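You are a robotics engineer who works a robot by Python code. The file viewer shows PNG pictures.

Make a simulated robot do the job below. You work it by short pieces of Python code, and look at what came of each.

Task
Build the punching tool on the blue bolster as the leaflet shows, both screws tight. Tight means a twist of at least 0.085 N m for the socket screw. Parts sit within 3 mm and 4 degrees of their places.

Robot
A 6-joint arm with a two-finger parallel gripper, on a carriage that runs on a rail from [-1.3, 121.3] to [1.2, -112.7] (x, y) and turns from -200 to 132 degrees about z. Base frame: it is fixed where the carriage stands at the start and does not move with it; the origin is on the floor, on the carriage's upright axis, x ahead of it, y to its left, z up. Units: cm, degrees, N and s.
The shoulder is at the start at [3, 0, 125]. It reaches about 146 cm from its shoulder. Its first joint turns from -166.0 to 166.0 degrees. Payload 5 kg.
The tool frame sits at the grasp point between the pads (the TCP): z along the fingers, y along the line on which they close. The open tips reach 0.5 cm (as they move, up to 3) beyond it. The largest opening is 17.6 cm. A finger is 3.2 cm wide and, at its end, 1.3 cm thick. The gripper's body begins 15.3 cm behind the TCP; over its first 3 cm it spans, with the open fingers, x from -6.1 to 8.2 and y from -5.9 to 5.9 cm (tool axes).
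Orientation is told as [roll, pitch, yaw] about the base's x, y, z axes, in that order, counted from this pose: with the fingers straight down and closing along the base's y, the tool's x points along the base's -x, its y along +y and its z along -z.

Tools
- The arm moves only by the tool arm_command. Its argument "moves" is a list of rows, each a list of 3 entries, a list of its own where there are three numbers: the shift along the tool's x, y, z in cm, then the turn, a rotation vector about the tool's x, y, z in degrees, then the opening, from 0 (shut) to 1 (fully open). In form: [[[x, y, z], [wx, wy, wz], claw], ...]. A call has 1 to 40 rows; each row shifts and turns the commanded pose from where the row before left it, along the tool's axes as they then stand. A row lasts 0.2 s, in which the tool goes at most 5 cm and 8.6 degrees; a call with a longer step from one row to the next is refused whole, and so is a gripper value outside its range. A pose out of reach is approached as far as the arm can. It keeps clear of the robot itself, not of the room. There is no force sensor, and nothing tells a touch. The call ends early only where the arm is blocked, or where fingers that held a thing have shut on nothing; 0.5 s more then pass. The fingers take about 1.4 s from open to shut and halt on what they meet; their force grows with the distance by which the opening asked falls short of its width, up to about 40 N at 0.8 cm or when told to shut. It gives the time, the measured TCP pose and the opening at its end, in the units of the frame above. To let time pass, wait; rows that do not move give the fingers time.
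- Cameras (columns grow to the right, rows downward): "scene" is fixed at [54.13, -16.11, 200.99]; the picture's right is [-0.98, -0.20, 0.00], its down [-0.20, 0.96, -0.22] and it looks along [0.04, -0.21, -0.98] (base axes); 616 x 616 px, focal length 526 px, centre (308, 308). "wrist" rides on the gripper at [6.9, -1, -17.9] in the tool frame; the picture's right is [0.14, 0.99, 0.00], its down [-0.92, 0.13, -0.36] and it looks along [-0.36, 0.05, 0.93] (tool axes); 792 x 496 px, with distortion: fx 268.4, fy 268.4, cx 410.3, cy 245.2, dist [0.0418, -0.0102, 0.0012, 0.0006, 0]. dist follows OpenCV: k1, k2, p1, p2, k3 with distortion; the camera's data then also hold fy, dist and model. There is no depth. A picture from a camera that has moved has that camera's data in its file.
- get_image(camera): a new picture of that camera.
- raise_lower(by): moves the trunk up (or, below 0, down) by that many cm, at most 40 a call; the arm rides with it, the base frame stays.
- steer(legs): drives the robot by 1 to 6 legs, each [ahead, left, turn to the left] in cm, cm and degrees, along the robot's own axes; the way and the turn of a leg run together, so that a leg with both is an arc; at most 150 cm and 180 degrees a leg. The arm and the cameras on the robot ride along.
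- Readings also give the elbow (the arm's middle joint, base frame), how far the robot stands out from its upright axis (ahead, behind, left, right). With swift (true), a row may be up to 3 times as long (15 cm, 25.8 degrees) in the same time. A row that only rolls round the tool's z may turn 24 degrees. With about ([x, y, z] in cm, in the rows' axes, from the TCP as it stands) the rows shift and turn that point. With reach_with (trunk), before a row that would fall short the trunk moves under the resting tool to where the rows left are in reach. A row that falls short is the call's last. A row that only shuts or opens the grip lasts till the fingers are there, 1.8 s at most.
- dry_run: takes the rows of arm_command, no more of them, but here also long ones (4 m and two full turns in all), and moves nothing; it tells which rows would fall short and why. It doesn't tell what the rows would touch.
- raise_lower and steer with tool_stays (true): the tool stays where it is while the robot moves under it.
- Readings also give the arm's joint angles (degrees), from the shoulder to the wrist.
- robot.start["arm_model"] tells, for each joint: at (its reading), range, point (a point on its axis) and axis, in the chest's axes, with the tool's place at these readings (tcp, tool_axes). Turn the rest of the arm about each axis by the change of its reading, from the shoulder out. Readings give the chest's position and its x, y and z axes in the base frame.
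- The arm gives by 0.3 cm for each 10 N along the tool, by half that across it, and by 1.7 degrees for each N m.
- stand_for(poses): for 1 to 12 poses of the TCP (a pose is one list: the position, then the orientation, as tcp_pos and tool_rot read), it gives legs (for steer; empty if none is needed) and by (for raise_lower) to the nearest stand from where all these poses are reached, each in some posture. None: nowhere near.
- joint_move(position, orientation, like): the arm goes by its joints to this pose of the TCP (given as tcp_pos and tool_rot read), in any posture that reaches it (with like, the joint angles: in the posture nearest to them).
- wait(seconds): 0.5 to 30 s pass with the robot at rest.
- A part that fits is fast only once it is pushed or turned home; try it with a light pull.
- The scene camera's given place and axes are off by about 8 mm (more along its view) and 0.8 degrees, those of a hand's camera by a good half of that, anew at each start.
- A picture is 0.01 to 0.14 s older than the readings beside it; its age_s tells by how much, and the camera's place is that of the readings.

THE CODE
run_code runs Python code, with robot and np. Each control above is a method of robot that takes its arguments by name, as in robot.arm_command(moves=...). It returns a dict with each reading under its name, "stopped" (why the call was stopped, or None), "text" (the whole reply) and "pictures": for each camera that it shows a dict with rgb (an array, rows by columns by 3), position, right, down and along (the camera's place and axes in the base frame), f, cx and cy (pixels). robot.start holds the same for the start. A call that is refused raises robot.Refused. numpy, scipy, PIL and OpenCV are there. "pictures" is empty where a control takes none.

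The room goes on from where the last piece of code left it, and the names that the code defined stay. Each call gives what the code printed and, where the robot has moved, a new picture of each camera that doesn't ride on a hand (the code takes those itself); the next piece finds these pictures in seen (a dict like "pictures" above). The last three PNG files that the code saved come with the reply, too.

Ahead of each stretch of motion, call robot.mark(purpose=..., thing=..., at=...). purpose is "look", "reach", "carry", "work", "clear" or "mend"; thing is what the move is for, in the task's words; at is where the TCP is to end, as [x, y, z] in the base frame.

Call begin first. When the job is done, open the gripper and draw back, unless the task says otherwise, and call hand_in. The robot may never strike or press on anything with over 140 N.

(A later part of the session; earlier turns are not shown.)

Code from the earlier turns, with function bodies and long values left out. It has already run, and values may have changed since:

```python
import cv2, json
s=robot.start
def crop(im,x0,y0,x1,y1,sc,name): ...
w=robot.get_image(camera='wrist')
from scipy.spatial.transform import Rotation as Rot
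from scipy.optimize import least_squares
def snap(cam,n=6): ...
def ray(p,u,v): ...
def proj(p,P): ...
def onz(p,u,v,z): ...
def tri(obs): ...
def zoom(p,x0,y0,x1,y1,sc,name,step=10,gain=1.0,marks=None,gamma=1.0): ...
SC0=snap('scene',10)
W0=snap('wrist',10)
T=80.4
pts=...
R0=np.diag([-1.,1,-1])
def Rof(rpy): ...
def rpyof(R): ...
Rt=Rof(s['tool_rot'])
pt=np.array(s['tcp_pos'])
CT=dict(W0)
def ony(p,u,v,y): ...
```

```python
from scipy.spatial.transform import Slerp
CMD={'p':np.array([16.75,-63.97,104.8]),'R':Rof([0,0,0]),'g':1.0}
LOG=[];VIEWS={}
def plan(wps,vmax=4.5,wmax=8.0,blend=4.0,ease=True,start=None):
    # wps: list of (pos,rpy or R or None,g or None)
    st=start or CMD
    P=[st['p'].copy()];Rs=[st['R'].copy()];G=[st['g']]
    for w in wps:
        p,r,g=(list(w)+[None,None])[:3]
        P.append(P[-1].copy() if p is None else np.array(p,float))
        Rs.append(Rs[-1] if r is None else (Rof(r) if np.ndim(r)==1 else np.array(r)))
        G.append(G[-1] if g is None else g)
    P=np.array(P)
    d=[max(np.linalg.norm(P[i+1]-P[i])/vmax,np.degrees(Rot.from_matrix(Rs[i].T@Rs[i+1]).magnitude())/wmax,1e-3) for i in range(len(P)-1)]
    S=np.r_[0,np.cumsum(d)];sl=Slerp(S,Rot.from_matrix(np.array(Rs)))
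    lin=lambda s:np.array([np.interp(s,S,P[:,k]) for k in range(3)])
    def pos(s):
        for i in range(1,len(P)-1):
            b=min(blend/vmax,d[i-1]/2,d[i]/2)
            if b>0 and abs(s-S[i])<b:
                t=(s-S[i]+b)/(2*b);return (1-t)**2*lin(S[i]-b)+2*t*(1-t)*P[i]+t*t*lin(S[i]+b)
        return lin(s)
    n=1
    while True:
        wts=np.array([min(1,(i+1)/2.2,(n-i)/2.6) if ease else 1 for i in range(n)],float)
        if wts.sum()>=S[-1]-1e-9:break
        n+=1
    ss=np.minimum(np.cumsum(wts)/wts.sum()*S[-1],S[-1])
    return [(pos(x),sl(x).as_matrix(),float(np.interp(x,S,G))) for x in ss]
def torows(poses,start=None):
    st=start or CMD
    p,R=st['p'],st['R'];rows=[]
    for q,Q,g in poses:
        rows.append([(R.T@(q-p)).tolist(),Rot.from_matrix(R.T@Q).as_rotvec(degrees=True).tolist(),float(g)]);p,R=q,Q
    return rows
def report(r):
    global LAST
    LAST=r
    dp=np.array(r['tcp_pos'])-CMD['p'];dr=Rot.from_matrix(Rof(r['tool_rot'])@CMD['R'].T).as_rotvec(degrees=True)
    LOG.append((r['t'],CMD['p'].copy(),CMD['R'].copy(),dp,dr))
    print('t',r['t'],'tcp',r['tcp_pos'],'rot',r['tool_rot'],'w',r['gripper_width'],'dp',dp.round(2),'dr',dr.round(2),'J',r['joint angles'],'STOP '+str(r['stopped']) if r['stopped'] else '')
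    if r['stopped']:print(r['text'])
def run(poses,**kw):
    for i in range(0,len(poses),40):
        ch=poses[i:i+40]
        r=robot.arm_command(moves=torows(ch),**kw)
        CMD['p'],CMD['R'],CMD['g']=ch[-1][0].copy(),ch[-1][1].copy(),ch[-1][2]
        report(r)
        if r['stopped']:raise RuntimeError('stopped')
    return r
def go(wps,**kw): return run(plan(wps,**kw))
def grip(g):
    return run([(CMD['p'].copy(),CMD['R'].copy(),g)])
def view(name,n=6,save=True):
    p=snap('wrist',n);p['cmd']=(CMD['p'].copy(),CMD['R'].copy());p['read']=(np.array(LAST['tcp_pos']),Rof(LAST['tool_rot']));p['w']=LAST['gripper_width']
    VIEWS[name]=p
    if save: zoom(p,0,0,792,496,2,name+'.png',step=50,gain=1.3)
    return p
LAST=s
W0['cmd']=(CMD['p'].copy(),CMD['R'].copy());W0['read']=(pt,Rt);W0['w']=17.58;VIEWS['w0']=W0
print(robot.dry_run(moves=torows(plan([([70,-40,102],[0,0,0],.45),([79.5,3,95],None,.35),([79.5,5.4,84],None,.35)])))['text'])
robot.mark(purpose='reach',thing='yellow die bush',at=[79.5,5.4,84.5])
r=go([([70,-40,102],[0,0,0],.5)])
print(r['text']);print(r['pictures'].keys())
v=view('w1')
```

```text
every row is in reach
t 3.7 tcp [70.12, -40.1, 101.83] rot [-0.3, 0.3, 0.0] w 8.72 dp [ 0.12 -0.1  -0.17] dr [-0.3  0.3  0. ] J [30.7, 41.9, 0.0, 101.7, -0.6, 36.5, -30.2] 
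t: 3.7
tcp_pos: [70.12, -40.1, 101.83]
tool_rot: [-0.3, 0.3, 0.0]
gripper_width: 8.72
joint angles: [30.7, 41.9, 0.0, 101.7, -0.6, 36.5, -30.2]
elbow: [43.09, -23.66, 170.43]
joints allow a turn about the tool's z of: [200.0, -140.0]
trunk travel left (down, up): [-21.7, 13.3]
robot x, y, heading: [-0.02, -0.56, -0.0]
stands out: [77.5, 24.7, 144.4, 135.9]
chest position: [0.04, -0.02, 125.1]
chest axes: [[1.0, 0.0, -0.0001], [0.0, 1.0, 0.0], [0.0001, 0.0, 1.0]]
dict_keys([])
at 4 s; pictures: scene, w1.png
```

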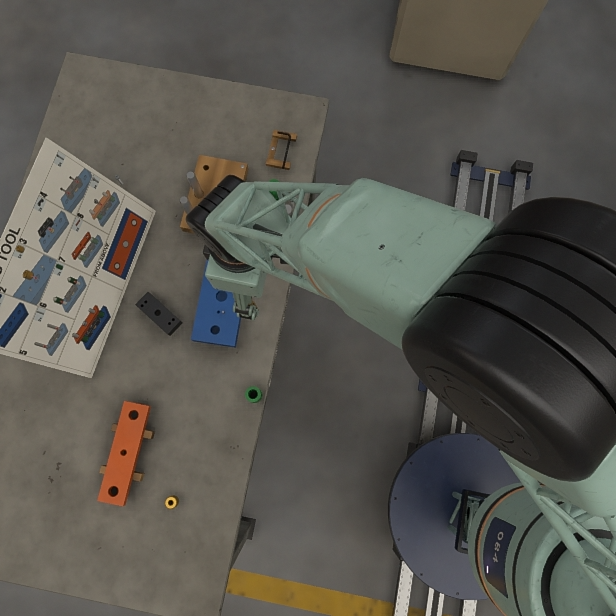

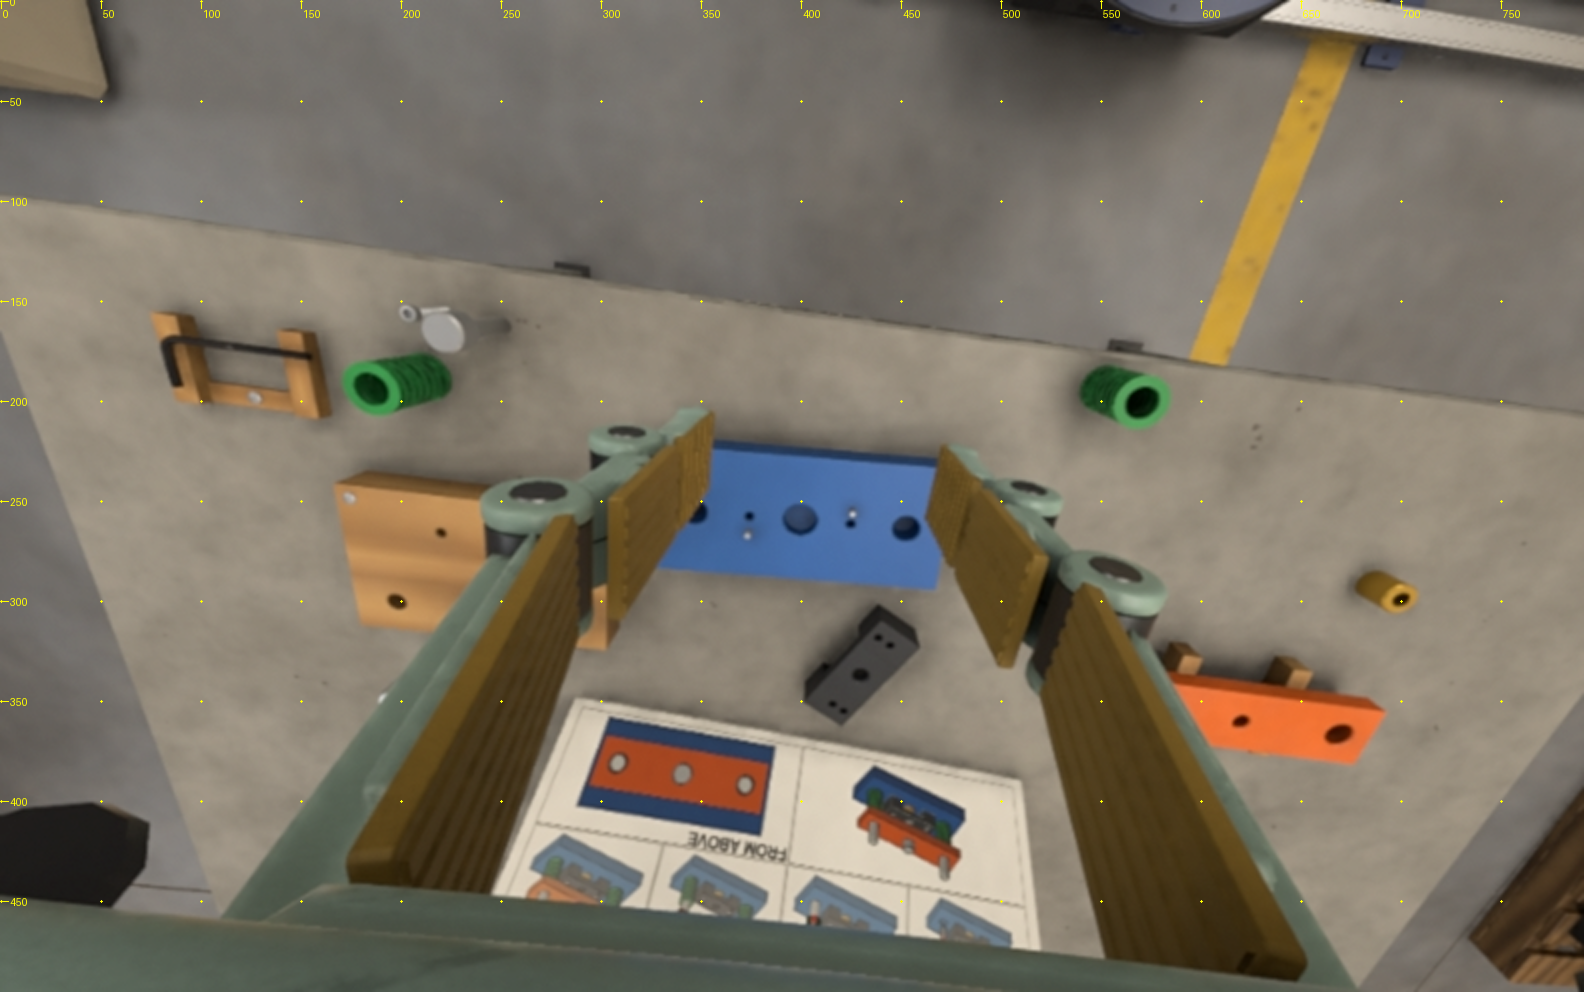

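```python
r=go([([77,-14,96],[0,0,0],.42)])
v=view('w2')
r=go([([79.5,5.2,91.5],[0,0,0],.3)])
v=view('w3')
```

```text
t 5.8 tcp [76.96, -14.22, 95.82] rot [-0.3, 0.4, -0.1] w 7.54 dp [-0.04 -0.22 -0.18] dr [-0.3  0.4 -0.1] J [10.7, 44.5, 0.0, 106.6, -0.8, 29.1, -9.8] 
t 7.6 tcp [79.67, 5.07, 91.45] rot [0.0, 0.1, -0.1] w 5.17 dp [ 0.17 -0.13 -0.05] dr [ 0.   0.1 -0.1] J [-3.8, 48.4, 0.0, 104.8, 0.0, 26.9, 3.9]
at 8 s; pictures: scene, w2.png, w3.png
```

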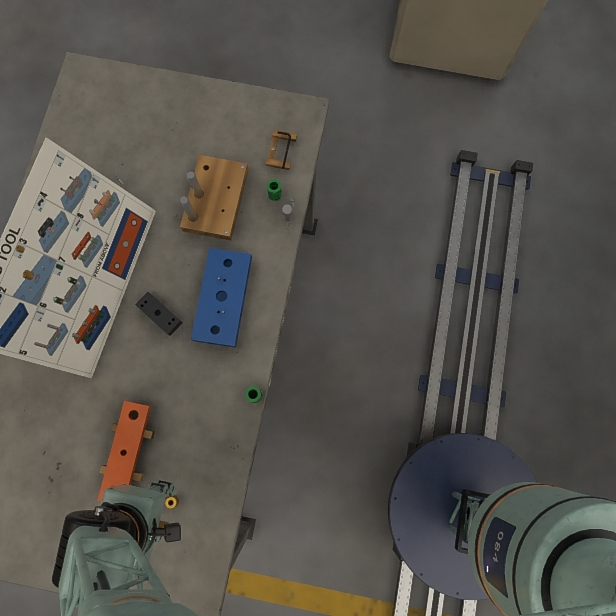

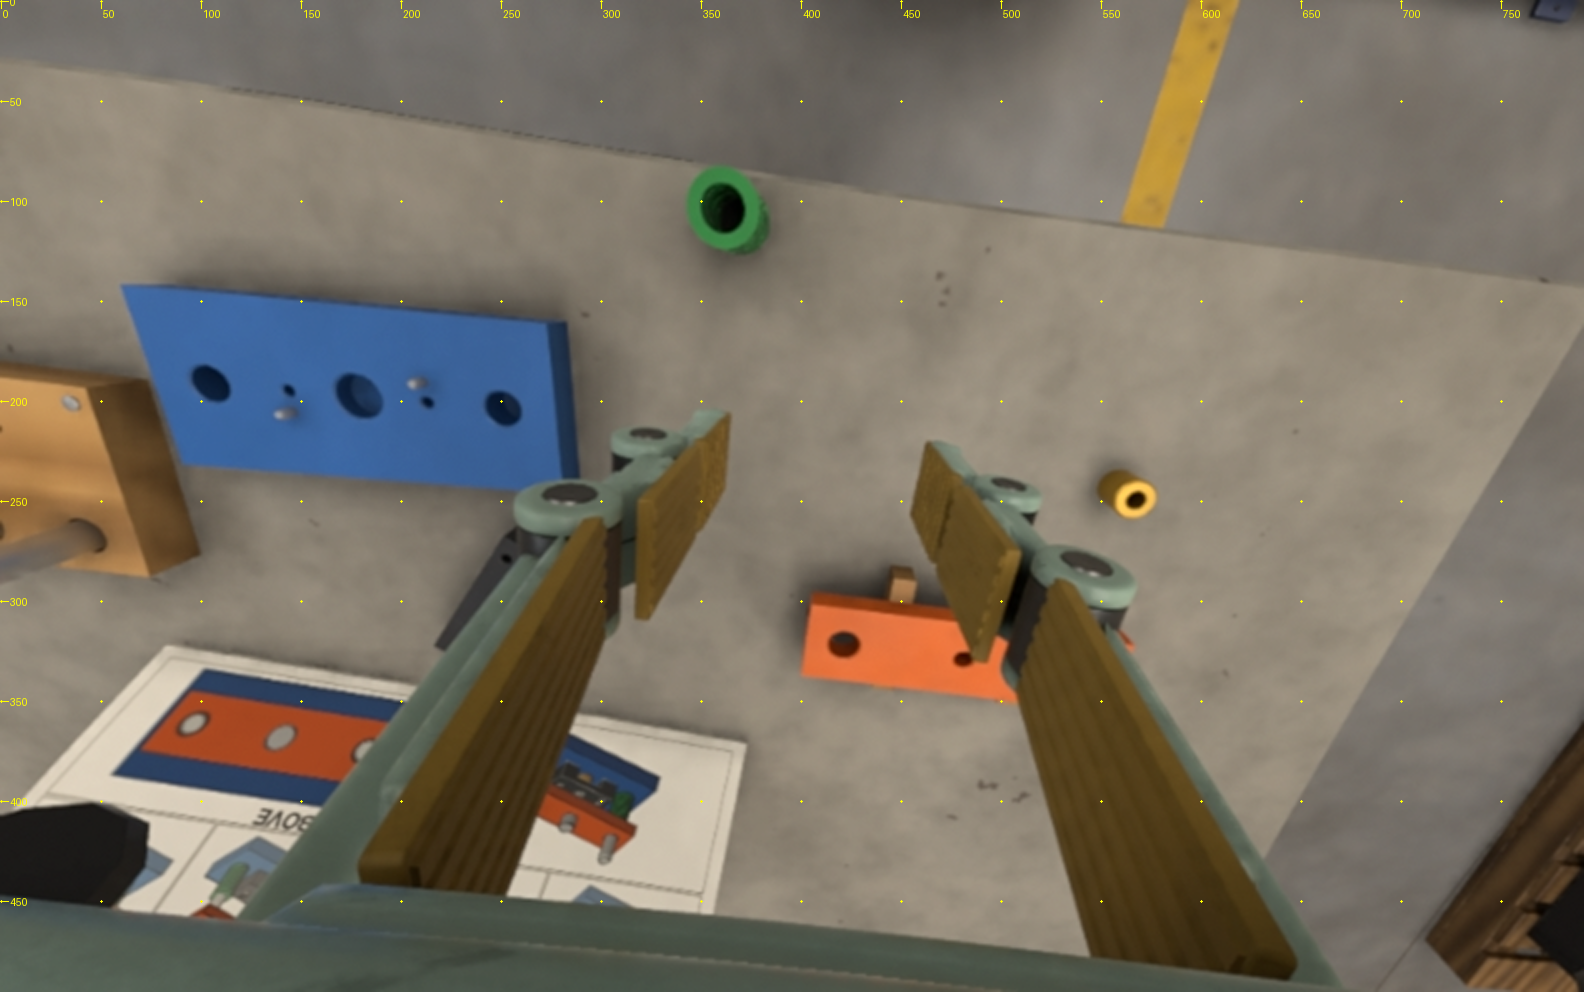

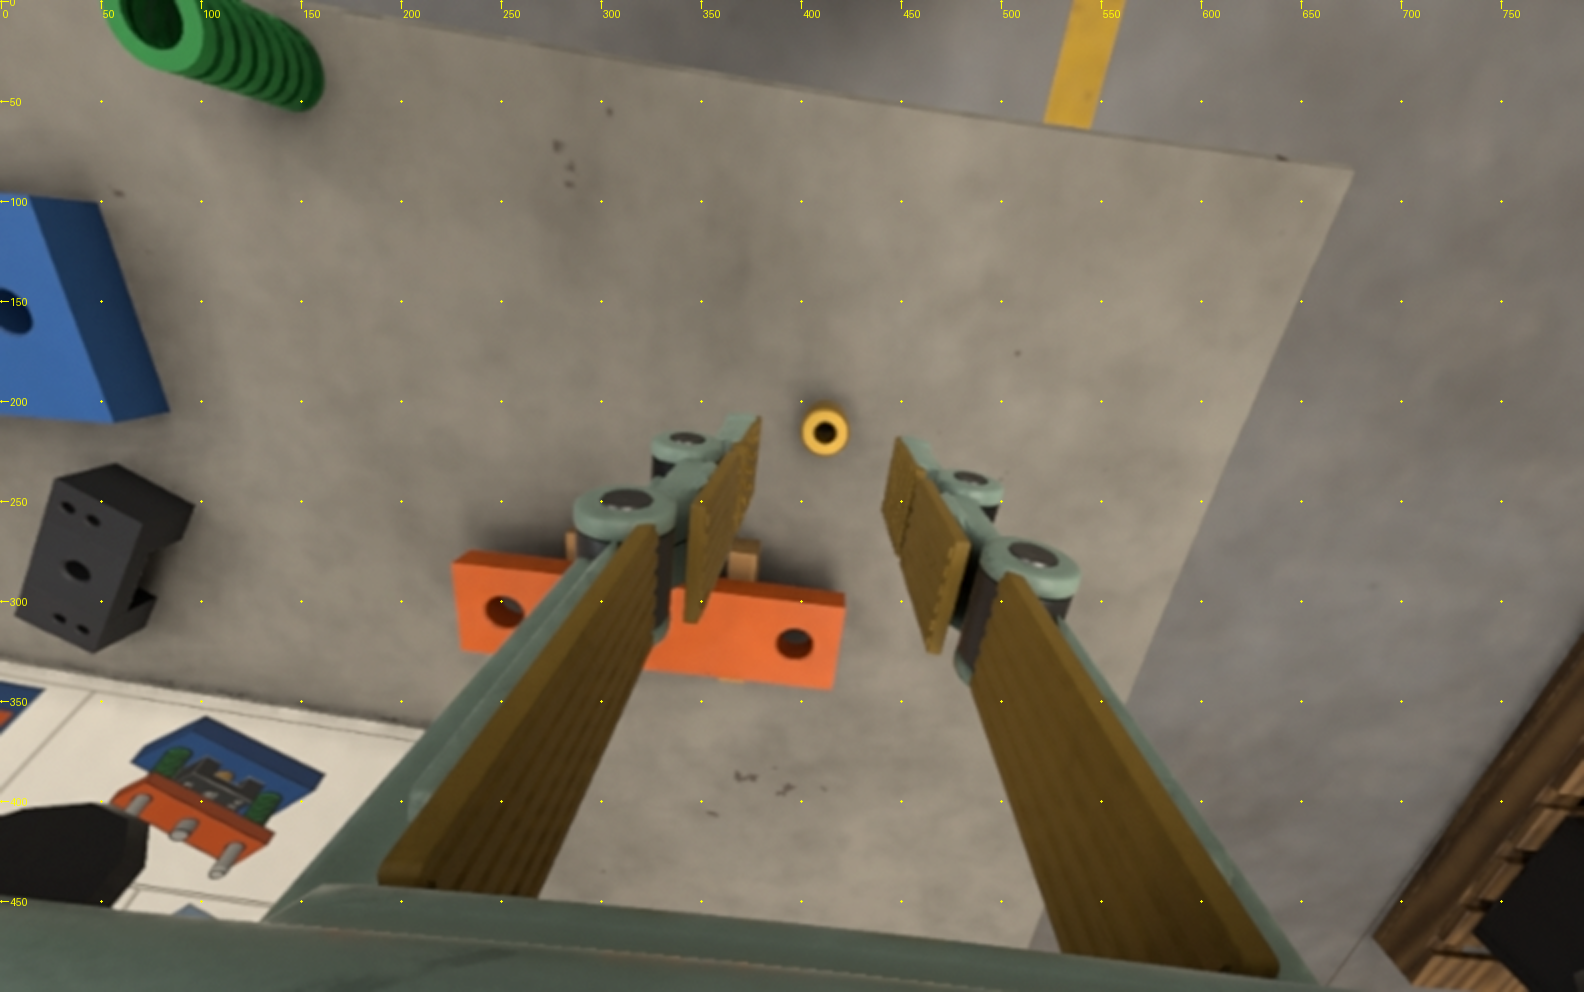

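```python
from scipy.ndimage import map_coordinates, gaussian_filter
VIEWS['sc']=SC0
def spot(p,u,v,r=4,sign=-1):
    g=p['rgb'].astype(float).mean(2)
    for it in range(4):
        yy,xx=np.mgrid[int(round(v))-r-2:int(round(v))+r+3,int(round(u))-r-2:int(round(u))+r+3]
        d=np.hypot(xx-u,yy-v);val=g[yy,xx]
        bg=np.median(val[(d>r)&(d<r+1.6)])
        w=sign*(val-bg);w=np.clip(w-0.25*w[d<=r].max(),0,None)*(d<=r)
        u,v=(w*xx).sum()/w.sum(),(w*yy).sum()/w.sum()
    return np.array([u,v])
def rim(p,u,v,r0,r1,n=48,ret=False,wts=None):
    im=p['rgb'].astype(float)
    pts=[]
    for a in np.linspace(0,2*np.pi,n,endpoint=False):
        rr=np.arange(r0-1,r1+1,0.1)
        xs,ys=u+rr*np.cos(a),v+rr*np.sin(a)
        x0,y0=max(int(u-r1-6),0),max(int(v-r1-6),0)
        sub=im[y0:int(v+r1+7),x0:int(u+r1+7)]
        pr=np.stack([map_coordinates(sub[...,c],[ys-y0,xs-x0],order=3,mode='nearest') for c in range(3)],1)
        df=pr[10:]-pr[:-10]
        gr=np.linalg.norm(df,axis=1) if wts is None else df@np.array(wts)
        k=np.argmax(gr)+5;pts.append((xs[k],ys[k]))
    pts=np.array(pts,np.float32);q=pts
    for it in range(4):
        (cx,cy),(A,B),an=cv2.fitEllipse(q)
        t=np.radians(an);d=pts-[cx,cy];e=np.hypot((d@[np.cos(t),np.sin(t)])/(A/2),(d@[-np.sin(t),np.cos(t)])/(B/2))
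        res=np.abs(e-1)*(A+B)/4;q=pts[res<max(0.3,np.percentile(res,80))]
    return (np.array([cx,cy]),(A,B,an),q) if ret else np.array([cx,cy])
V=VIEWS
OBS={}
def add(name,vn,uv): OBS.setdefault(name,{})[vn]=np.array(uv,float)
def sp(name,r=4,sign=-1,**kw):
    for vn,uv in kw.items(): add(name,vn,spot(V[vn],*uv[:2],r=(uv[2] if len(uv)>2 else r),sign=sign))
def rm(name,**kw):
    for vn,a in kw.items(): add(name,vn,rim(V[vn],*a))
sp('a1',w1=(627.5,212.5,2),w2=(469.5,136.5,3),w3=(278.5,72),sc=(231,447,2))
sp('a2',w1=(629,218,2),w2=(472,144.5,3),w3=(284.5,83,3))
sp('a3',w1=(626.5,222.5,2),w2=(471.5,151,3),w3=(284,91.5,3),sc=(237.5,446,2))
sp('a4',w1=(649,204,2),w2=(493.5,124,3),w3=(304,55.5,3),sc=(242.3,458,2))
sp('a5',w2=(292,156.5,3),w3=(58.5,96),sc=(236.6,352,2))
sp('a6',w1=(761,271,3),w2=(647.5,215,3),w3=(508,176,3))
sp('a7',w1=(356.5,302,3),w2=(156.5,261,4),sc=(188.3,264.3,3))
sp('a8',w2=(475.5,407.5,3),w3=(355.5,406,4))
sp('a9',w2=(493.5,392,6),w3=(372.5,388,7))
sp('a10',w2=(509.5,398,5),w3=(392,394.5,6))
sp('tapA',w1=(374,257.5,4),w2=(144,194.5,5),sc=(224,279.7,3))
sp('tapB',w1=(425,261.5,3),w2=(213.5,200.5,5),sc=(217.8,311.4,2))
sp('wscrew',sign=1,w1=(174,248.5,4),w2=(35,200.5,6),sc=(225.7,231,3))
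sp('rackscrew',sign=1,w0=(301.5,443,3),w1=(126.5,198,4),sc=(272.3,148,3))
sp('spot0',w0=(231.5,402.6,3),sc=(323.3,104.3,3))
sp('s1',w1=(415.8,351.5,3),w3=(29.3,308.5,5),sc=(145.3,301.3,2))
sp('s2',w1=(421.3,354.8,3),w3=(41,314,5),sc=(141.5,305.2,2))
sp('s3',w1=(438.7,318.2,3),w3=(33.5,253,5),sc=(172.7,319,2))
sp('s4',w1=(444.4,322,3),w3=(46,259.5,5),sc=(169,323,2))
rm('sc',w1=(430,337,2,6),w3=(38,285,3,9),sc=(157,312.2,2,5))
rm('bolc',w1=(399.5,259,6,11),w2=(179,197.5,8,15),sc=(221,295.5,4,8))
rm('pilB',w1=(452.5,263.5,5,9),w2=(251,203.5,7,12),sc=(214.6,329.4,3.5,7))
rm('pilA',w2=(105,191.5,6,14),sc=(227.3,262.4,3.5,7))
rm('bush',w1=(700,299.3,2,5.5),w2=(567.5,249.3,3,6.5),w3=(412,216,4,8),sc=(170.3,502.2,1.5,4))
rm('topA',w2=(421.5,321.5,5,10),w3=(251.7,305.3,6.5,12),sc=(133.2,414.5,3.5,7))
rm('topB',w1=(668.7,366.3,3.5,9),w3=(397,321.3,6,12),sc=(113,491,3.5,7))
rm('topC',w1=(620,360,2,6),w2=(481,329,3,6),sc=(123,452.3,2,5))
rm('spr2',w0=(586,467.8,2,6.3),w1=(571,200,6,10.5),w2=(361,103.5,9,15),sc=(252.6,393.8,3,6))
rm('spr1',w1=(185,194,6,11),sc=(273.3,185,3,5.3))
add('tcornerL','w3',(676.5,84.5));add('tcornerL','w2',(794,143.5)) 
del OBS['tcornerL']
for k,o in OBS.items(): print(k,{a:b.round(1).tolist() for a,b in o.items()},*tri([(V[a],*b) for a,b in o.items()]))
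zoom(V['w3'],330,185,500,335,7,'a.png',gain=1.5)
zoom(V['w1'],295,185,535,345,6,'b.png',gain=1.5)
```

```text
a1 {'w1': [627.4, 213.2], 'w2': [469.4, 137.5], 'w3': [278.3, 72.6], 'sc': [230.4, 446.5]} [69.067 -8.417 80.824] [0.26, 0.4, 0.38, 0.95]
a2 {'w1': [629.1, 218.7], 'w2': [472.9, 145.2], 'w3': [285.1, 83.2]} [69.507 -7.932 80.63 ] [0.13, 0.1, 0.12]
a3 {'w1': [626.3, 223.2], 'w2': [470.8, 151.6], 'w3': [284.3, 91.8], 'sc': [237.5, 445.7]} [69.792 -8.201 80.46 ] [0.61, 0.41, 0.34, 1.3]
a4 {'w1': [648.9, 204.1], 'w2': [493.5, 124.5], 'w3': [304.3, 55.5], 'sc': [242.2, 458.2]} [67.048 -6.186 80.616] [0.17, 0.07, 0.09, 0.17]
a5 {'w2': [292.0, 157.0], 'w3': [58.6, 96.4], 'sc': [236.6, 352.1]} [ 73.628 -28.936  79.941] [0.06, 0.06, 0.03]
a6 {'w1': [761.4, 271.3], 'w2': [647.3, 215.3], 'w3': [508.3, 176.2]} [74.676 14.499 81.094] [0.11, 0.07, 0.11]
a7 {'w1': [356.4, 301.9], 'w2': [156.6, 261.0], 'sc': [188.5, 264.4]} [ 89.833 -46.992  80.177] [0.23, 0.19, 0.19]
a8 {'w2': [475.5, 408.0], 'w3': [355.7, 406.4]} [110.062   1.278  80.514] [0.12, 0.12]
a9 {'w2': [493.1, 392.3], 'w3': [372.1, 388.2]} [106.177   3.341  80.551] [0.11, 0.11]
a10 {'w2': [510.3, 398.0], 'w3': [392.6, 394.2]} [106.917   6.385  80.56 ] [0.12, 0.12]
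tapA {'w1': [374.2, 257.6], 'w2': [144.2, 194.8], 'sc': [224.1, 279.7]} [ 80.069 -44.469  82.562] [0.22, 0.17, 0.16]
tapB {'w1': [424.9, 261.4], 'w2': [213.4, 200.6], 'sc': [218.0, 311.6]} [ 79.571 -36.774  82.803] [0.16, 0.15, 0.13]
wscrew {'w1': [174.7, 248.5], 'w2': [34.9, 200.3], 'sc': [226.0, 231.9]} [ 80.53  -58.736  86.925] [8.67, 5.08, 3.95]
rackscrew {'w0': [301.6, 443.6], 'w1': [127.3, 198.4], 'sc': [272.4, 148.6]} [ 76.661 -80.443  80.87 ] [0.1, 0.23, 0.19]
spot0 {'w0': [231.3, 402.7], 'sc': [323.5, 104.5]} [ 66.501 -95.411  80.527] [0.17, 0.17]
s1 {'w1': [415.8, 351.5], 'w3': [29.6, 308.7], 'sc': [145.3, 301.5]} [ 96.486 -35.73   82.798] [0.27, 0.31, 0.11]
s2 {'w1': [421.3, 355.0], 'w3': [41.1, 314.2], 'sc': [141.6, 305.3]} [ 97.068 -34.685  82.817] [0.28, 0.31, 0.11]
s3 {'w1': [438.7, 318.4], 'w3': [33.8, 253.3], 'sc': [172.8, 319.2]} [ 89.249 -32.977  82.791] [0.27, 0.26, 0.11]
s4 {'w1': [444.6, 322.1], 'w3': [46.1, 259.6], 'sc': [169.1, 323.0]} [ 89.825 -31.913  82.83 ] [0.26, 0.27, 0.12]
sc {'w1': [429.8, 336.8], 'w3': [38.4, 284.8], 'sc': [157.1, 312.3]} [ 93.169 -33.821  82.736] [0.25, 0.28, 0.1]
bolc {'w1': [399.6, 259.1], 'w2': [179.2, 197.5], 'sc': [221.1, 295.6]} [ 79.808 -40.62   82.626] [0.16, 0.14, 0.13]
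pilB {'w1': [452.5, 263.7], 'w2': [251.3, 203.7], 'sc': [214.7, 329.5]} [ 79.32  -32.564  82.856] [0.16, 0.15, 0.13]
pilA {'w2': [105.1, 191.4], 'sc': [227.3, 262.6]} [ 80.314 -48.978  82.086] [0.04, 0.04]
bush {'w1': [700.1, 299.4], 'w2': [567.6, 249.7], 'w3': [412.1, 216.0], 'sc': [170.2, 502.3]} [79.597  5.311 83.25 ] [0.21, 0.1, 0.11, 0.13]
topA {'w2': [421.5, 321.8], 'w3': [251.9, 305.5], 'sc': [133.1, 414.5]} [ 91.911 -10.692  83.87 ] [0.08, 0.12, 0.06]
topB {'w1': [668.9, 366.6], 'w3': [396.8, 321.5], 'sc': [112.8, 490.9]} [91.71   5.347 84.337] [0.24, 0.22, 0.08]
topC {'w1': [619.9, 360.2], 'w2': [481.1, 329.2], 'sc': [123.1, 452.2]} [91.824 -2.704 84.323] [0.15, 0.14, 0.12]
spr2 {'w0': [586.0, 468.1], 'w1': [570.7, 200.8], 'w2': [360.9, 103.5], 'sc': [252.4, 393.7]} [ 67.476 -20.258  85.842] [0.24, 0.07, 0.15, 0.22]
spr1 {'w1': [185.1, 194.1], 'sc': [273.4, 185.4]} [ 73.69  -69.293  84.426] [0.12, 0.12]
at 8 s; pictures: a.png, b.png
```

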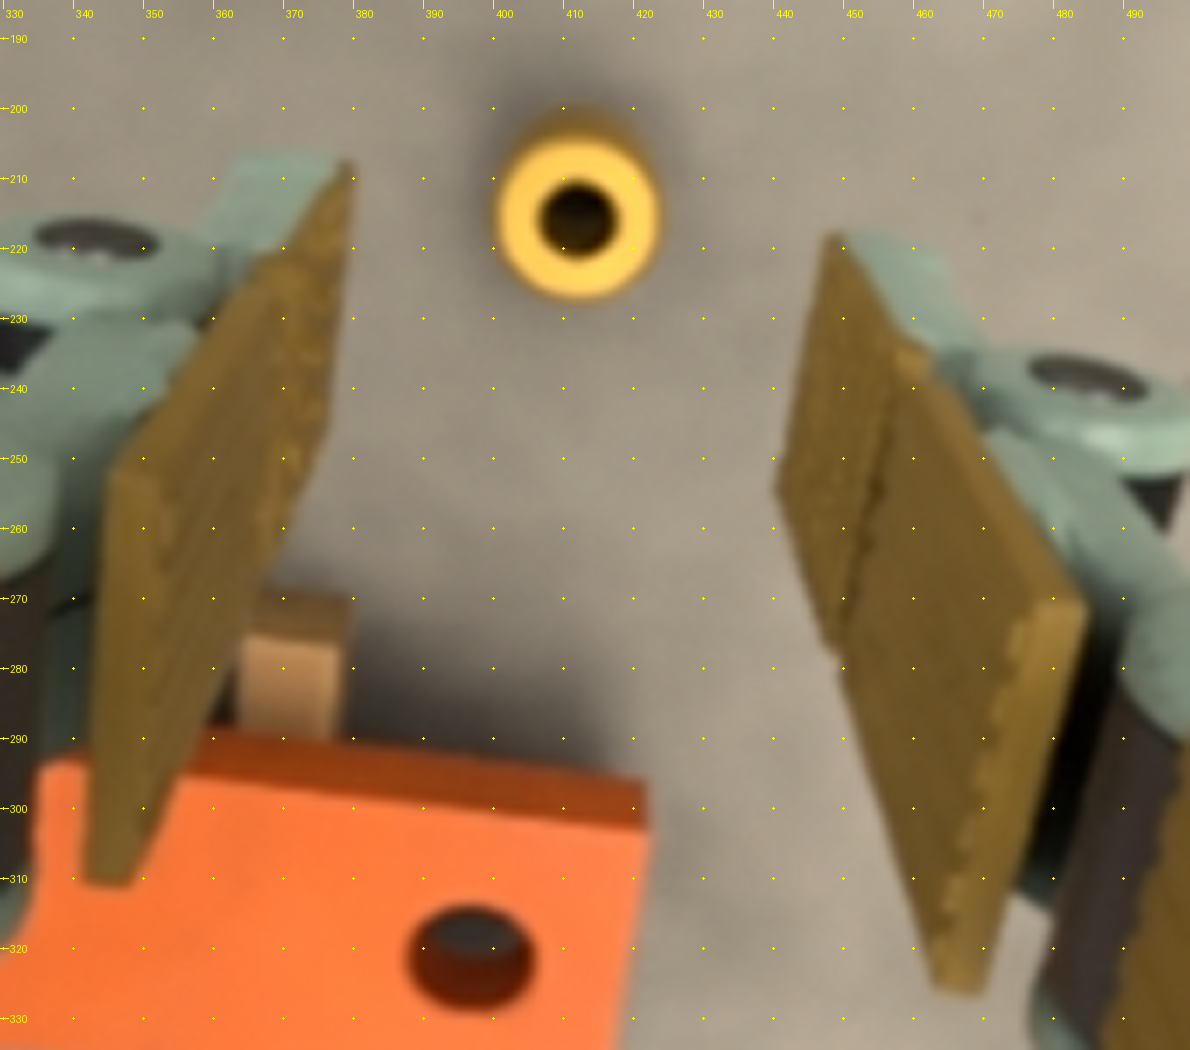

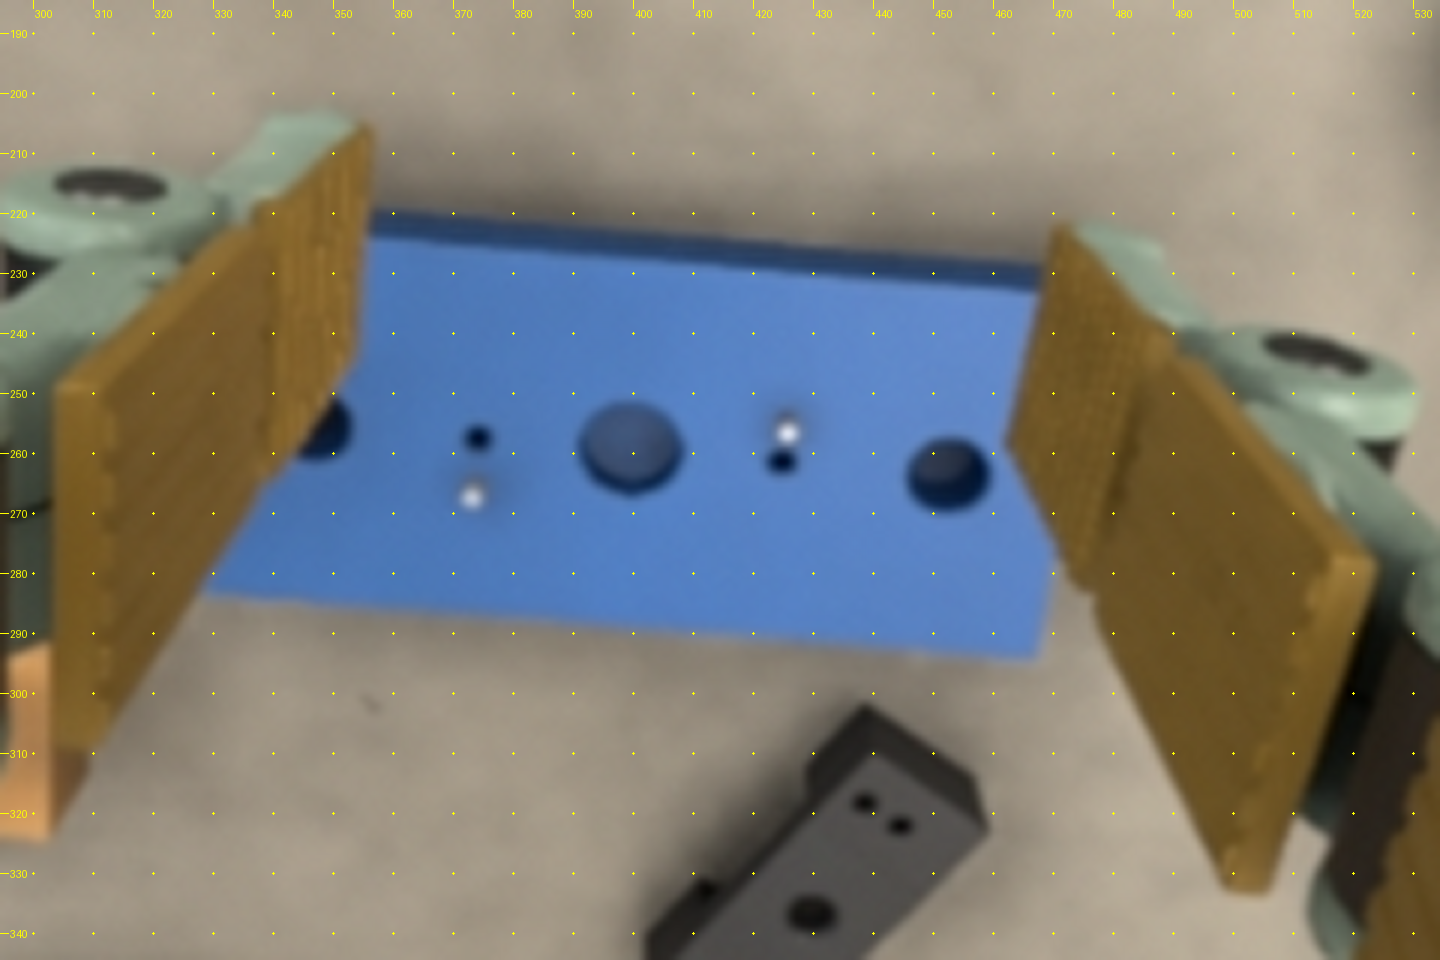

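```python
for k in('a1','a3'):OBS[k].pop('sc')
OBS['wscrew'].pop('w1')
sp('wscrew2',sign=1,w1=(174,248.5,4),sc=(241.8,166,3))
PLANE={**{f'a{i}':'T' for i in range(1,11)},'spot0':'T',**{k:'B' for k in('tapA','tapB','bolc','pilA','pilB')},**{k:'S' for k in('s1','s2','s3','s4','sc')},**{k:'O' for k in('topA','topB','topC')},'spr1':'G','spr2':'G','wscrew':'W','wscrew2':'W'}
# finger tip corners: (near-left, far-left, near-right, far-right)
TIP={'w0':[(283.5,202),(284.5,248),(540,239),(526.5,280)],'w1':[(357,204),(353.7,243.5),(470.3,220.5),(461.7,258.5)],'w3':[(380.3,206.5),(376.3,245),(447.7,217),(440,254.5)]}
HUB={}
def hubs(vn,l1,r1,l2,r2):
    out=[]
    for (u,v),r in zip((l1,r1,l2,r2),(15,15,27 if vn=='w0' else 17,27 if vn=='w0' else 17)):
        g=V[vn]['rgb'].astype(float)[...,1]
        x0,y0=int(u-r),int(v-r*.6);sub=cv2.resize(g[y0:int(v+r*.6)+1,x0:int(u+r)+1],None,fx=8,fy=8,interpolation=cv2.INTER_CUBIC)
        c=sub[int((v-y0+.5)*8),int((u-x0+.5)*8)]
        m=(sub<c*1.55).astype(np.uint8);n,lab=cv2.connectedComponents(m);m=(lab==lab[int((v-y0+.5)*8),int((u-x0+.5)*8)]).astype(np.uint8)
        ct=max(cv2.findContours(m,0,1)[0],key=len);M=cv2.moments(cv2.convexHull(ct))
        out.append(((M['m10']/M['m00']+.5)/8-.5+x0,(M['m01']/M['m00']+.5)/8-.5+y0))
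    HUB[vn]=out;print(vn,np.round(out,1).tolist())
hubs('w0',(207,214),(611,270),(93,253),(711,334))
hubs('w1',(312,215),(514,243),(268,244),(557,284))
hubs('w2',(324,216),(504,242),(284,245.5),(543,281))
hubs('w3',(343,218),(485,238),(312,248),(516,277))
# nominal mount
def mount(p):
    q,Q=p['read'];return Q.T@(p['position']-q),Q.T@np.stack([p['right'],p['down'],p['along']],1)
ms=[mount(V[k]) for k in('w0','w1','w2','w3')]
for m in ms:print(m[0],Rot.from_matrix(m[1]).as_rotvec(degrees=True))
M0p=np.mean([m[0] for m in ms],0);M0R=Rot.from_matrix([m[1] for m in ms]).mean().as_matrix()
def mk(base,pos,Rc):
    c={k:base[k] for k in base if k in('f','fy','cx','cy','dist','rgb')}
    c.update(position=pos,right=Rc[:,0],down=Rc[:,1],along=Rc[:,2]);return c
rv=lambda x:Rot.from_rotvec(x,degrees=True).as_matrix()
def BA(verbose=True):
    global CAM,CT,PT,ZP,POSE,MP,MR
    vns=sorted({a for o in OBS.values() for a in o if not a.startswith('sc')})
    names=[k for k in OBS if len(OBS[k])>1 or k in PLANE];pl=sorted({PLANE[k] for k in names if k in PLANE})
    idx={};x0=[]
    def reg(k,v):v=np.atleast_1d(v);idx[k]=slice(len(x0),len(x0)+len(v));x0.extend(v)
    reg('he',np.zeros(6));reg('scn',np.zeros(6))
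    for a in vns:reg('v'+a,np.zeros(6))
    ini={k:tri([(V[a],*b) for a,b in OBS[k].items()])[0] for k in names if len(OBS[k])>1}
    for q in pl:reg('z'+q,np.median([ini[k][2] for k in ini if PLANE.get(k)==q]))
    for k in names:
        if k in PLANE:a,b=list(OBS[k].items())[0];reg('p'+k,onz(V[a],*b,x0[idx['z'+PLANE[k]]][0])[:2])
        else:reg('p'+k,ini[k])
    reg('hw',1.6);reg('hx',[2.0,1.7])
    for a in TIP:reg('t'+a,[V[a]['w']/2,2.])
    for a in HUB:reg('h'+a,[V[a]['w']/2+2,-3,V[a]['w']/2+2,-8])
    SR=np.stack([SC0['right'],SC0['down'],SC0['along']],1);SR=Rot.from_matrix(SR).as_matrix()
    def unpack(x):
        h=x[idx['he']];mp=M0p+h[:3];mR=rv(h[3:])@M0R
        cams={};poses={}
        for a in vns:
            d=x[idx['v'+a]];q,Q=V[a]['read'];q=q+d[:3];Q=rv(d[3:])@Q
            cams[a]=mk(V[a],q+Q@mp,Q@mR);poses[a]=(q,Q)
        d=x[idx['scn']];cams['sc']=mk(SC0,SC0['position']+d[:3],rv(d[3:])@SR)
        pts={k:(np.r_[x[idx['p'+k]],x[idx['z'+PLANE[k]]]] if k in PLANE else x[idx['p'+k]]) for k in names}
        return mp,mR,cams,poses,pts
    byv={a:[k for k in names if a in OBS[k]] for a in vns+['sc']}
    def f(x):
        mp,mR,cams,poses,pts=unpack(x);r=[]
        for a,ks in byv.items():
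            if ks:r.append(((proj(cams[a],np.array([pts[k] for k in ks]))-np.array([OBS[k][a] for k in ks]))/0.25).ravel())
        ct=mk(W0,mp,mR);hw=x[idx['hw']][0];hx=x[idx['hx']]
        for a in TIP:
            y,z=x[idx['t'+a]];r.append(((proj(ct,np.array([[hw,-y,z],[-hw,-y,z],[hw,y,z],[-hw,y,z]]))-TIP[a])/0.5).ravel());r.append([(2*y-V[a]['w'])/0.1])
        r.append([(hw-1.6)/0.05,(x[idx['tw0']][1]-0.5)/0.3])
        for a in HUB:
            y,z,y2,z2=x[idx['h'+a]];r.append(((proj(ct,np.array([[hx[0],-y,z],[hx[0],y,z],[hx[1],-y2,z2],[hx[1],y2,z2]]))-HUB[a])/0.4).ravel())
            if a in TIP and a!='w0':
                r.append((x[idx['h'+a]]-np.tile(x[idx['t'+a]],2)-x[idx['hw0']]+np.tile(x[idx['tw0']],2))/0.05)
        r.append(x[idx['he']]/[.4,.4,.5,.5,.5,.5]);r.append(x[idx['scn']]/[.8,.8,1.5,.8,.8,.8])
        for a in vns:r.append(x[idx['v'+a]]/[.06,.06,.06,.08,.08,.08])
        return np.concatenate(r)
    sol=least_squares(f,np.array(x0,float),loss='soft_l1',f_scale=2.0)
    x=sol.x;MP,MR,CAM,POSE,PT=unpack(x);CT=mk(W0,MP,MR);ZP={q:x[idx['z'+q]][0] for q in pl}
    print('rms',np.sqrt(np.mean(sol.fun**2)),'he',x[idx['he']],'scn',x[idx['scn']],{k:round(v,2) for k,v in ZP.items()})
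    if verbose:
        for k in idx:
            if k[0] in'vth' :print(k,x[idx[k]])
        for k in names:print(k,PT[k],{a:round(float(np.linalg.norm(proj(CAM[a],PT[k])-b)),1) for a,b in OBS[k].items()})
BA()
```

```text
w0 [[207.4, 214.5], [611.2, 270.2], [93.1, 252.7], [712.3, 333.2]]
w1 [[313.1, 215.3], [513.9, 243.4], [269.0, 245.1], [557.2, 284.0]]
w2 [[323.8, 216.4], [504.0, 241.7], [284.8, 246.3], [542.9, 281.1]]
w3 [[343.6, 218.6], [485.0, 238.5], [313.1, 249.1], [516.2, 276.7]]
[  6.873  -1.138 -17.838] [-17.535 -15.254  81.105]
[  6.925  -1.024 -18.039] [-17.525 -15.311  81.108]
[  7.013  -0.925 -17.847] [-17.539 -15.331  81.137]
[  7.07   -0.902 -17.888] [-17.442 -15.147  80.958]
rms 0.4603825188339941 he [-0.359  0.128  0.482  0.485  0.105 -0.277] scn [ 0.567  0.109 -1.347 -0.121  0.013  0.072] {'B': np.float64(82.36), 'G': np.float64(84.98), 'O': np.float64(83.5), 'S': np.float64(82.49), 'T': np.float64(79.96), 'W': np.float64(83.16)}
he [-0.359  0.128  0.482  0.485  0.105 -0.277]
vw0 [ 0.04  -0.021 -0.008  0.028 -0.003 -0.116]
vw1 [ 0.047 -0.054  0.034  0.05  -0.036 -0.118]
vw2 [ 0.001  0.039 -0.021 -0.085 -0.019 -0.094]
vw3 [-0.122  0.033 -0.003 -0.043  0.073  0.083]
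hw [1.617]
hx [1.689 1.709]
tw0 [8.783 0.279]
tw1 [4.381 2.612]
tw3 [2.623 2.807]
hw0 [10.532 -4.195 10.622 -9.194]
hw1 [ 6.131 -1.868  6.234 -6.881]
hw2 [ 5.527 -1.8    5.633 -6.797]
hw3 [ 4.376 -1.677  4.482 -6.7  ]
a1 [69.    -8.776 79.96 ] {'w1': 0.0, 'w2': 0.0, 'w3': 0.0}
a2 [69.753 -8.198 79.96 ] {'w1': 0.1, 'w2': 0.0, 'w3': 0.0}
a3 [70.459 -8.293 79.96 ] {'w1': 0.0, 'w2': 0.0, 'w3': 0.0}
a4 [67.335 -6.427 79.96 ] {'w1': 0.0, 'w2': 0.0, 'w3': 0.1, 'sc': 0.1}
a5 [ 74.012 -28.937  79.96 ] {'w2': 0.1, 'w3': 0.1, 'sc': 0.1}
a6 [74.898 14.571 79.96 ] {'w1': 0.0, 'w2': 0.0, 'w3': 0.0}
a7 [ 90.093 -46.944  79.96 ] {'w1': 0.1, 'w2': 0.1, 'sc': 0.3}
a8 [110.295   1.23   79.96 ] {'w2': 0.1, 'w3': 0.1}
a9 [106.435   3.279  79.96 ] {'w2': 0.1, 'w3': 0.1}
a10 [107.137   6.318  79.96 ] {'w2': 0.0, 'w3': 0.0}
tapA [ 80.371 -44.463  82.36 ] {'w1': 0.1, 'w2': 0.1, 'sc': 0.1}
tapB [ 79.906 -36.882  82.36 ] {'w1': 0.2, 'w2': 0.2, 'sc': 0.1}
wscrew [ 82.466 -55.656  83.159] {'w2': 0.1, 'sc': 0.1}
rackscrew [ 77.067 -80.333  80.472] {'w0': 0.1, 'w1': 0.0, 'sc': 0.1}
spot0 [ 67.085 -95.331  79.96 ] {'w0': 0.0, 'sc': 0.0}
s1 [ 96.726 -35.755  82.49 ] {'w1': 0.1, 'w3': 0.1, 'sc': 0.1}
s2 [ 97.313 -34.714  82.49 ] {'w1': 0.2, 'w3': 0.1, 'sc': 0.0}
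s3 [ 89.524 -33.036  82.49 ] {'w1': 0.1, 'w3': 0.0, 'sc': 0.1}
s4 [ 90.098 -31.992  82.49 ] {'w1': 0.2, 'w3': 0.1, 'sc': 0.1}
sc [ 93.389 -33.82   82.49 ] {'w1': 0.4, 'w3': 0.2, 'sc': 0.2}
bolc [ 80.108 -40.659  82.36 ] {'w1': 0.2, 'w2': 0.1, 'sc': 0.1}
pilB [ 79.653 -32.677  82.36 ] {'w1': 0.0, 'w2': 0.0, 'sc': 0.0}
pilA [ 80.593 -48.649  82.36 ] {'w2': 0.0, 'sc': 0.0}
bush [79.901  5.195 82.376] {'w1': 0.0, 'w2': 0.1, 'w3': 0.1, 'sc': 0.2}
topA [ 92.17  -10.789  83.501] {'w2': 0.0, 'w3': 0.0, 'sc': 0.1}
topB [92.016  5.223 83.501] {'w1': 0.1, 'w3': 0.1, 'sc': 0.0}
topC [92.099 -2.794 83.501] {'w1': 0.1, 'w2': 0.1, 'sc': 0.2}
spr2 [ 67.759 -20.339  84.984] {'w0': 0.3, 'w1': 0.0, 'w2': 0.2, 'sc': 0.1}
spr1 [ 73.886 -68.606  84.984] {'w1': 0.0, 'sc': 0.1}
wscrew2 [ 82.655 -72.695  83.159] {'w1': 0.1, 'sc': 0.1}
at 8 s; pictures: none, as the robot has not moved
```

```python
def circ(c,r,n=36): a=np.linspace(0,2*np.pi,n,endpoint=False);return np.array(c)+np.stack([r*np.cos(a),r*np.sin(a),0*a],1)
def fitc(cam,q,z):
    P=np.array([onz(cam,u,v,z)[:2] for u,v in q]);s_=least_squares(lambda x:np.linalg.norm(P-x[:2],axis=1)-x[2],np.r_[P.mean(0),1],loss='soft_l1',f_scale=.02);return s_.x
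def rimc(vn,u,v,r0,r1,z,**kw): return fitc(CAM[vn],rim(V[vn],u,v,r0,r1,ret=True,**kw)[2],z)
print('bush out',rimc('w3',412,215.5,9,14,82.38),'in',rimc('w3',412,216,4,8,82.38))
print('bolc',rimc('w2',179,197.5,8,15,82.36),'pil',rimc('w2',251,203.5,7,12,82.36),'tap',rimc('w2',213.4,200.6,1.5,5,82.36))
print('top',rimc('w3',397,321.3,6,12,83.5),'topc',rimc('w2',481,329,3,6,83.5),'spr in',rimc('w2',361,103.5,9,15,85))
print('strip',rimc('w3',38,285,3,9,82.49),rimc('w3',46,259.5,1.5,5,82.49),rimc('w3',33.8,253.3,1.5,5,82.49))
c=PT['bolc'];b=PT['pilB']
mk_=np.vstack([proj(CAM['w2'],circ(c-[0,0,d],1.25)) for d in(0,1.2)]+[proj(CAM['w2'],circ(b-[0,0,d],1.05)) for d in(0,2.0)])
zoom(V['w2'],125,170,275,225,10,'a.png',gain=2.2,marks=mk_,gamma=.7)
zoom(V['w3'],0,220,110,335,9,'b.png',gain=2.2,gamma=.7)
zoom(V['w1'],670,275,720,315,16,'c.png',gain=1.5,marks=np.vstack([proj(CAM['w1'],circ(PT['bush']-[0,0,d],1.15)) for d in(0,2.4)]))
```

```text
bush out [79.897  5.187  1.133] in [79.912  5.198  0.566]
bolc [ 80.135 -40.649   1.258] pil [ 79.662 -32.672   1.003] tap [ 79.93  -36.883   0.288]
top [92.032  5.219  1.031] topc [92.111 -2.816  0.582] spr in [ 67.785 -20.348   1.023]
strip [ 93.374 -33.794   0.591] [ 90.118 -31.988   0.28 ] [ 89.534 -33.032   0.282]
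at 8 s; pictures: a.png, b.png, c.png
```

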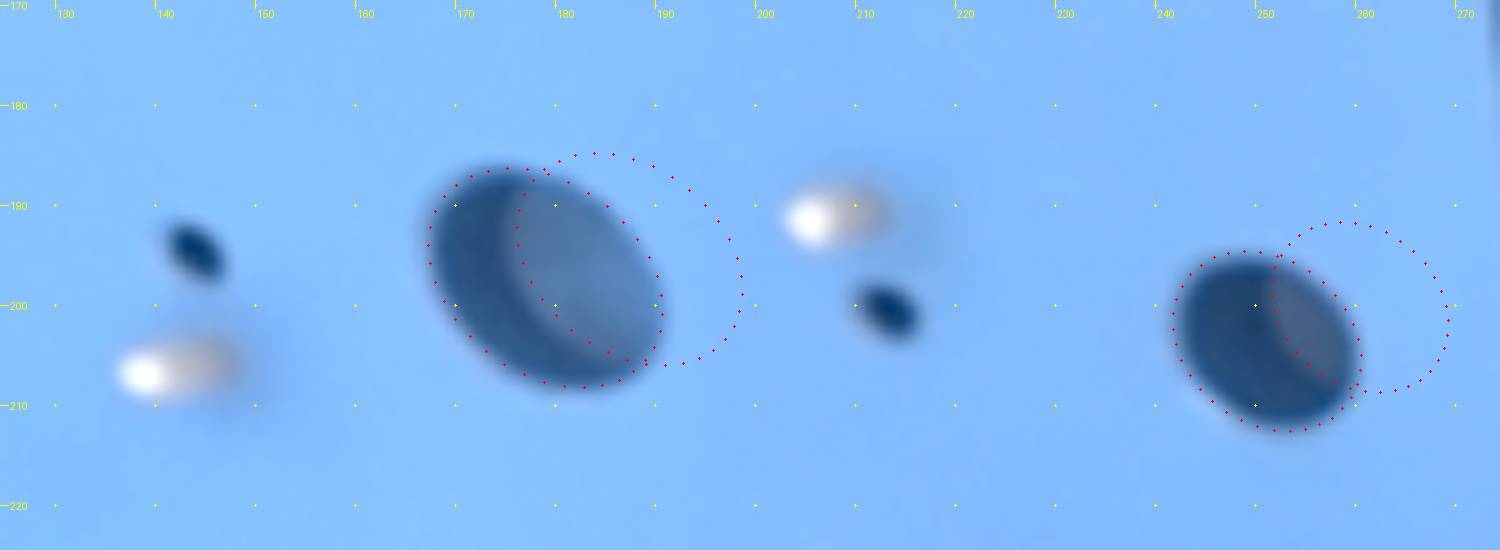

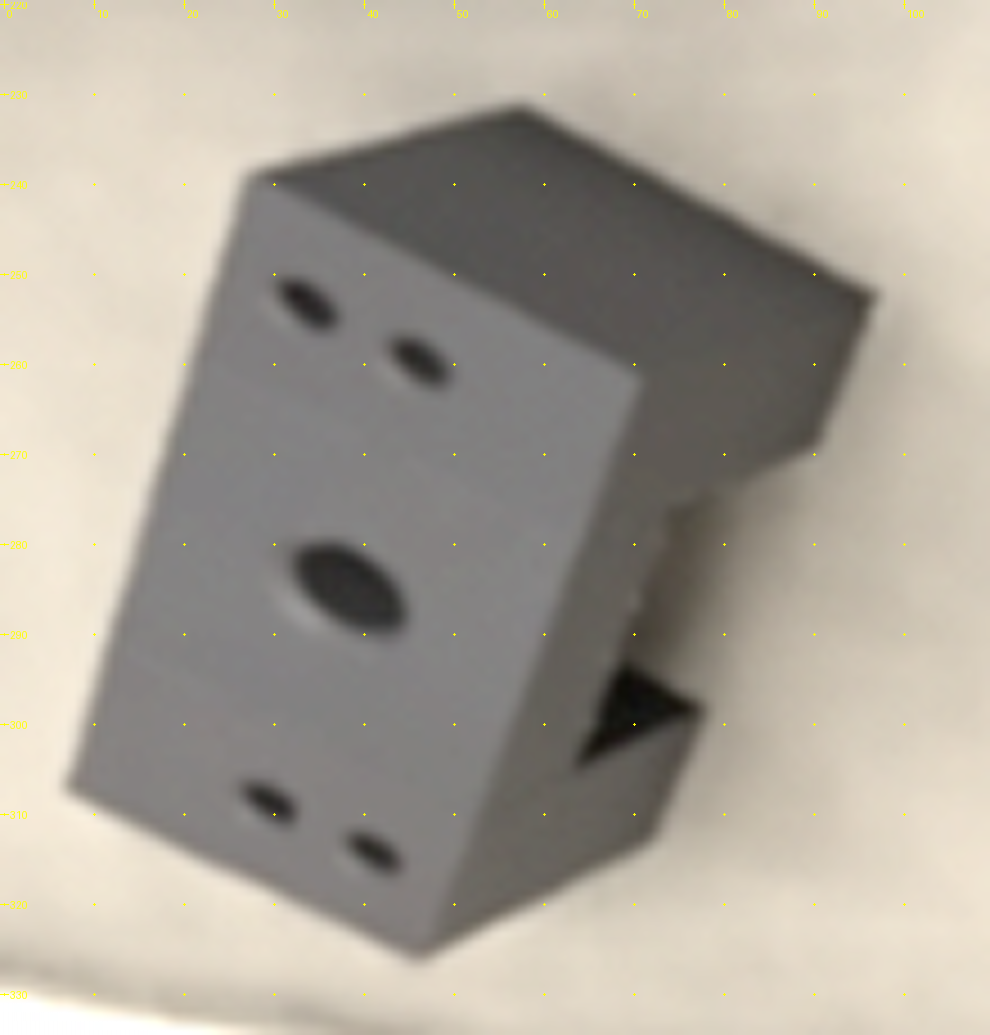

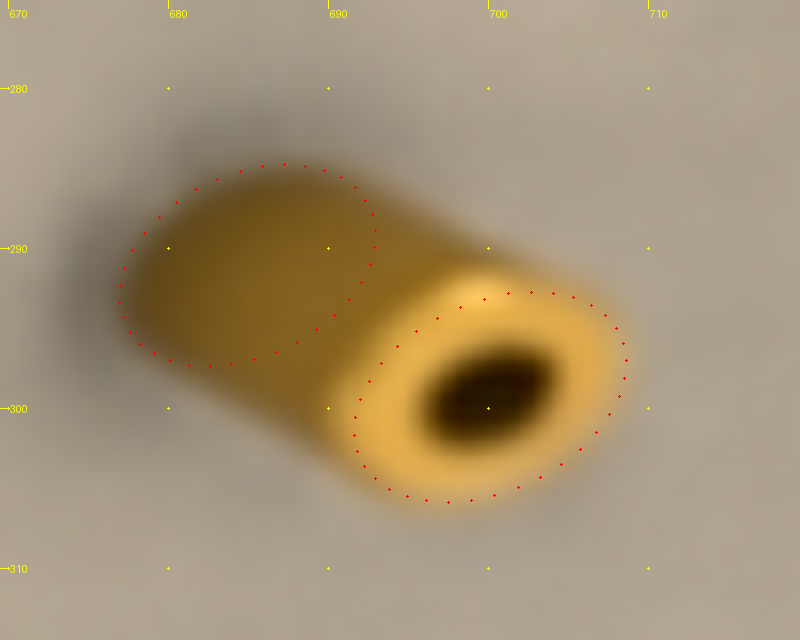

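```python
OFF=np.array([0.05,-0.1,-0.05])
robot.mark(purpose='reach',thing='yellow die bush',at=[79.9,5.2,84.2])
go([(np.array([79.9,5.19,84.2])-OFF,None,.22)],vmax=2.5)
grip(0.0)
v=view('w4',save=False)
zoom(v,340,180,490,320,7,'a.png',gain=1.4,marks=proj(CT,circ([0,0,1.82],1.13)))
```

```text
t 9.1 tcp [79.99, 5.01, 84.16] rot [0.2, 0.2, 0.0] w 3.86 dp [ 0.14 -0.28 -0.09] dr [ 0.2  0.2 -0. ] J [-3.7, 54.2, 0.0, 103.7, 0.6, 22.3, 3.2] 
t 9.8 tcp [79.97, 5.0, 84.15] rot [0.2, 0.2, 0.0] w 2.37 dp [ 0.12 -0.29 -0.1 ] dr [ 0.2  0.2 -0. ] J [-3.7, 54.2, 0.0, 103.7, 0.5, 22.3, 3.3]
at 10 s; pictures: scene, a.png
```

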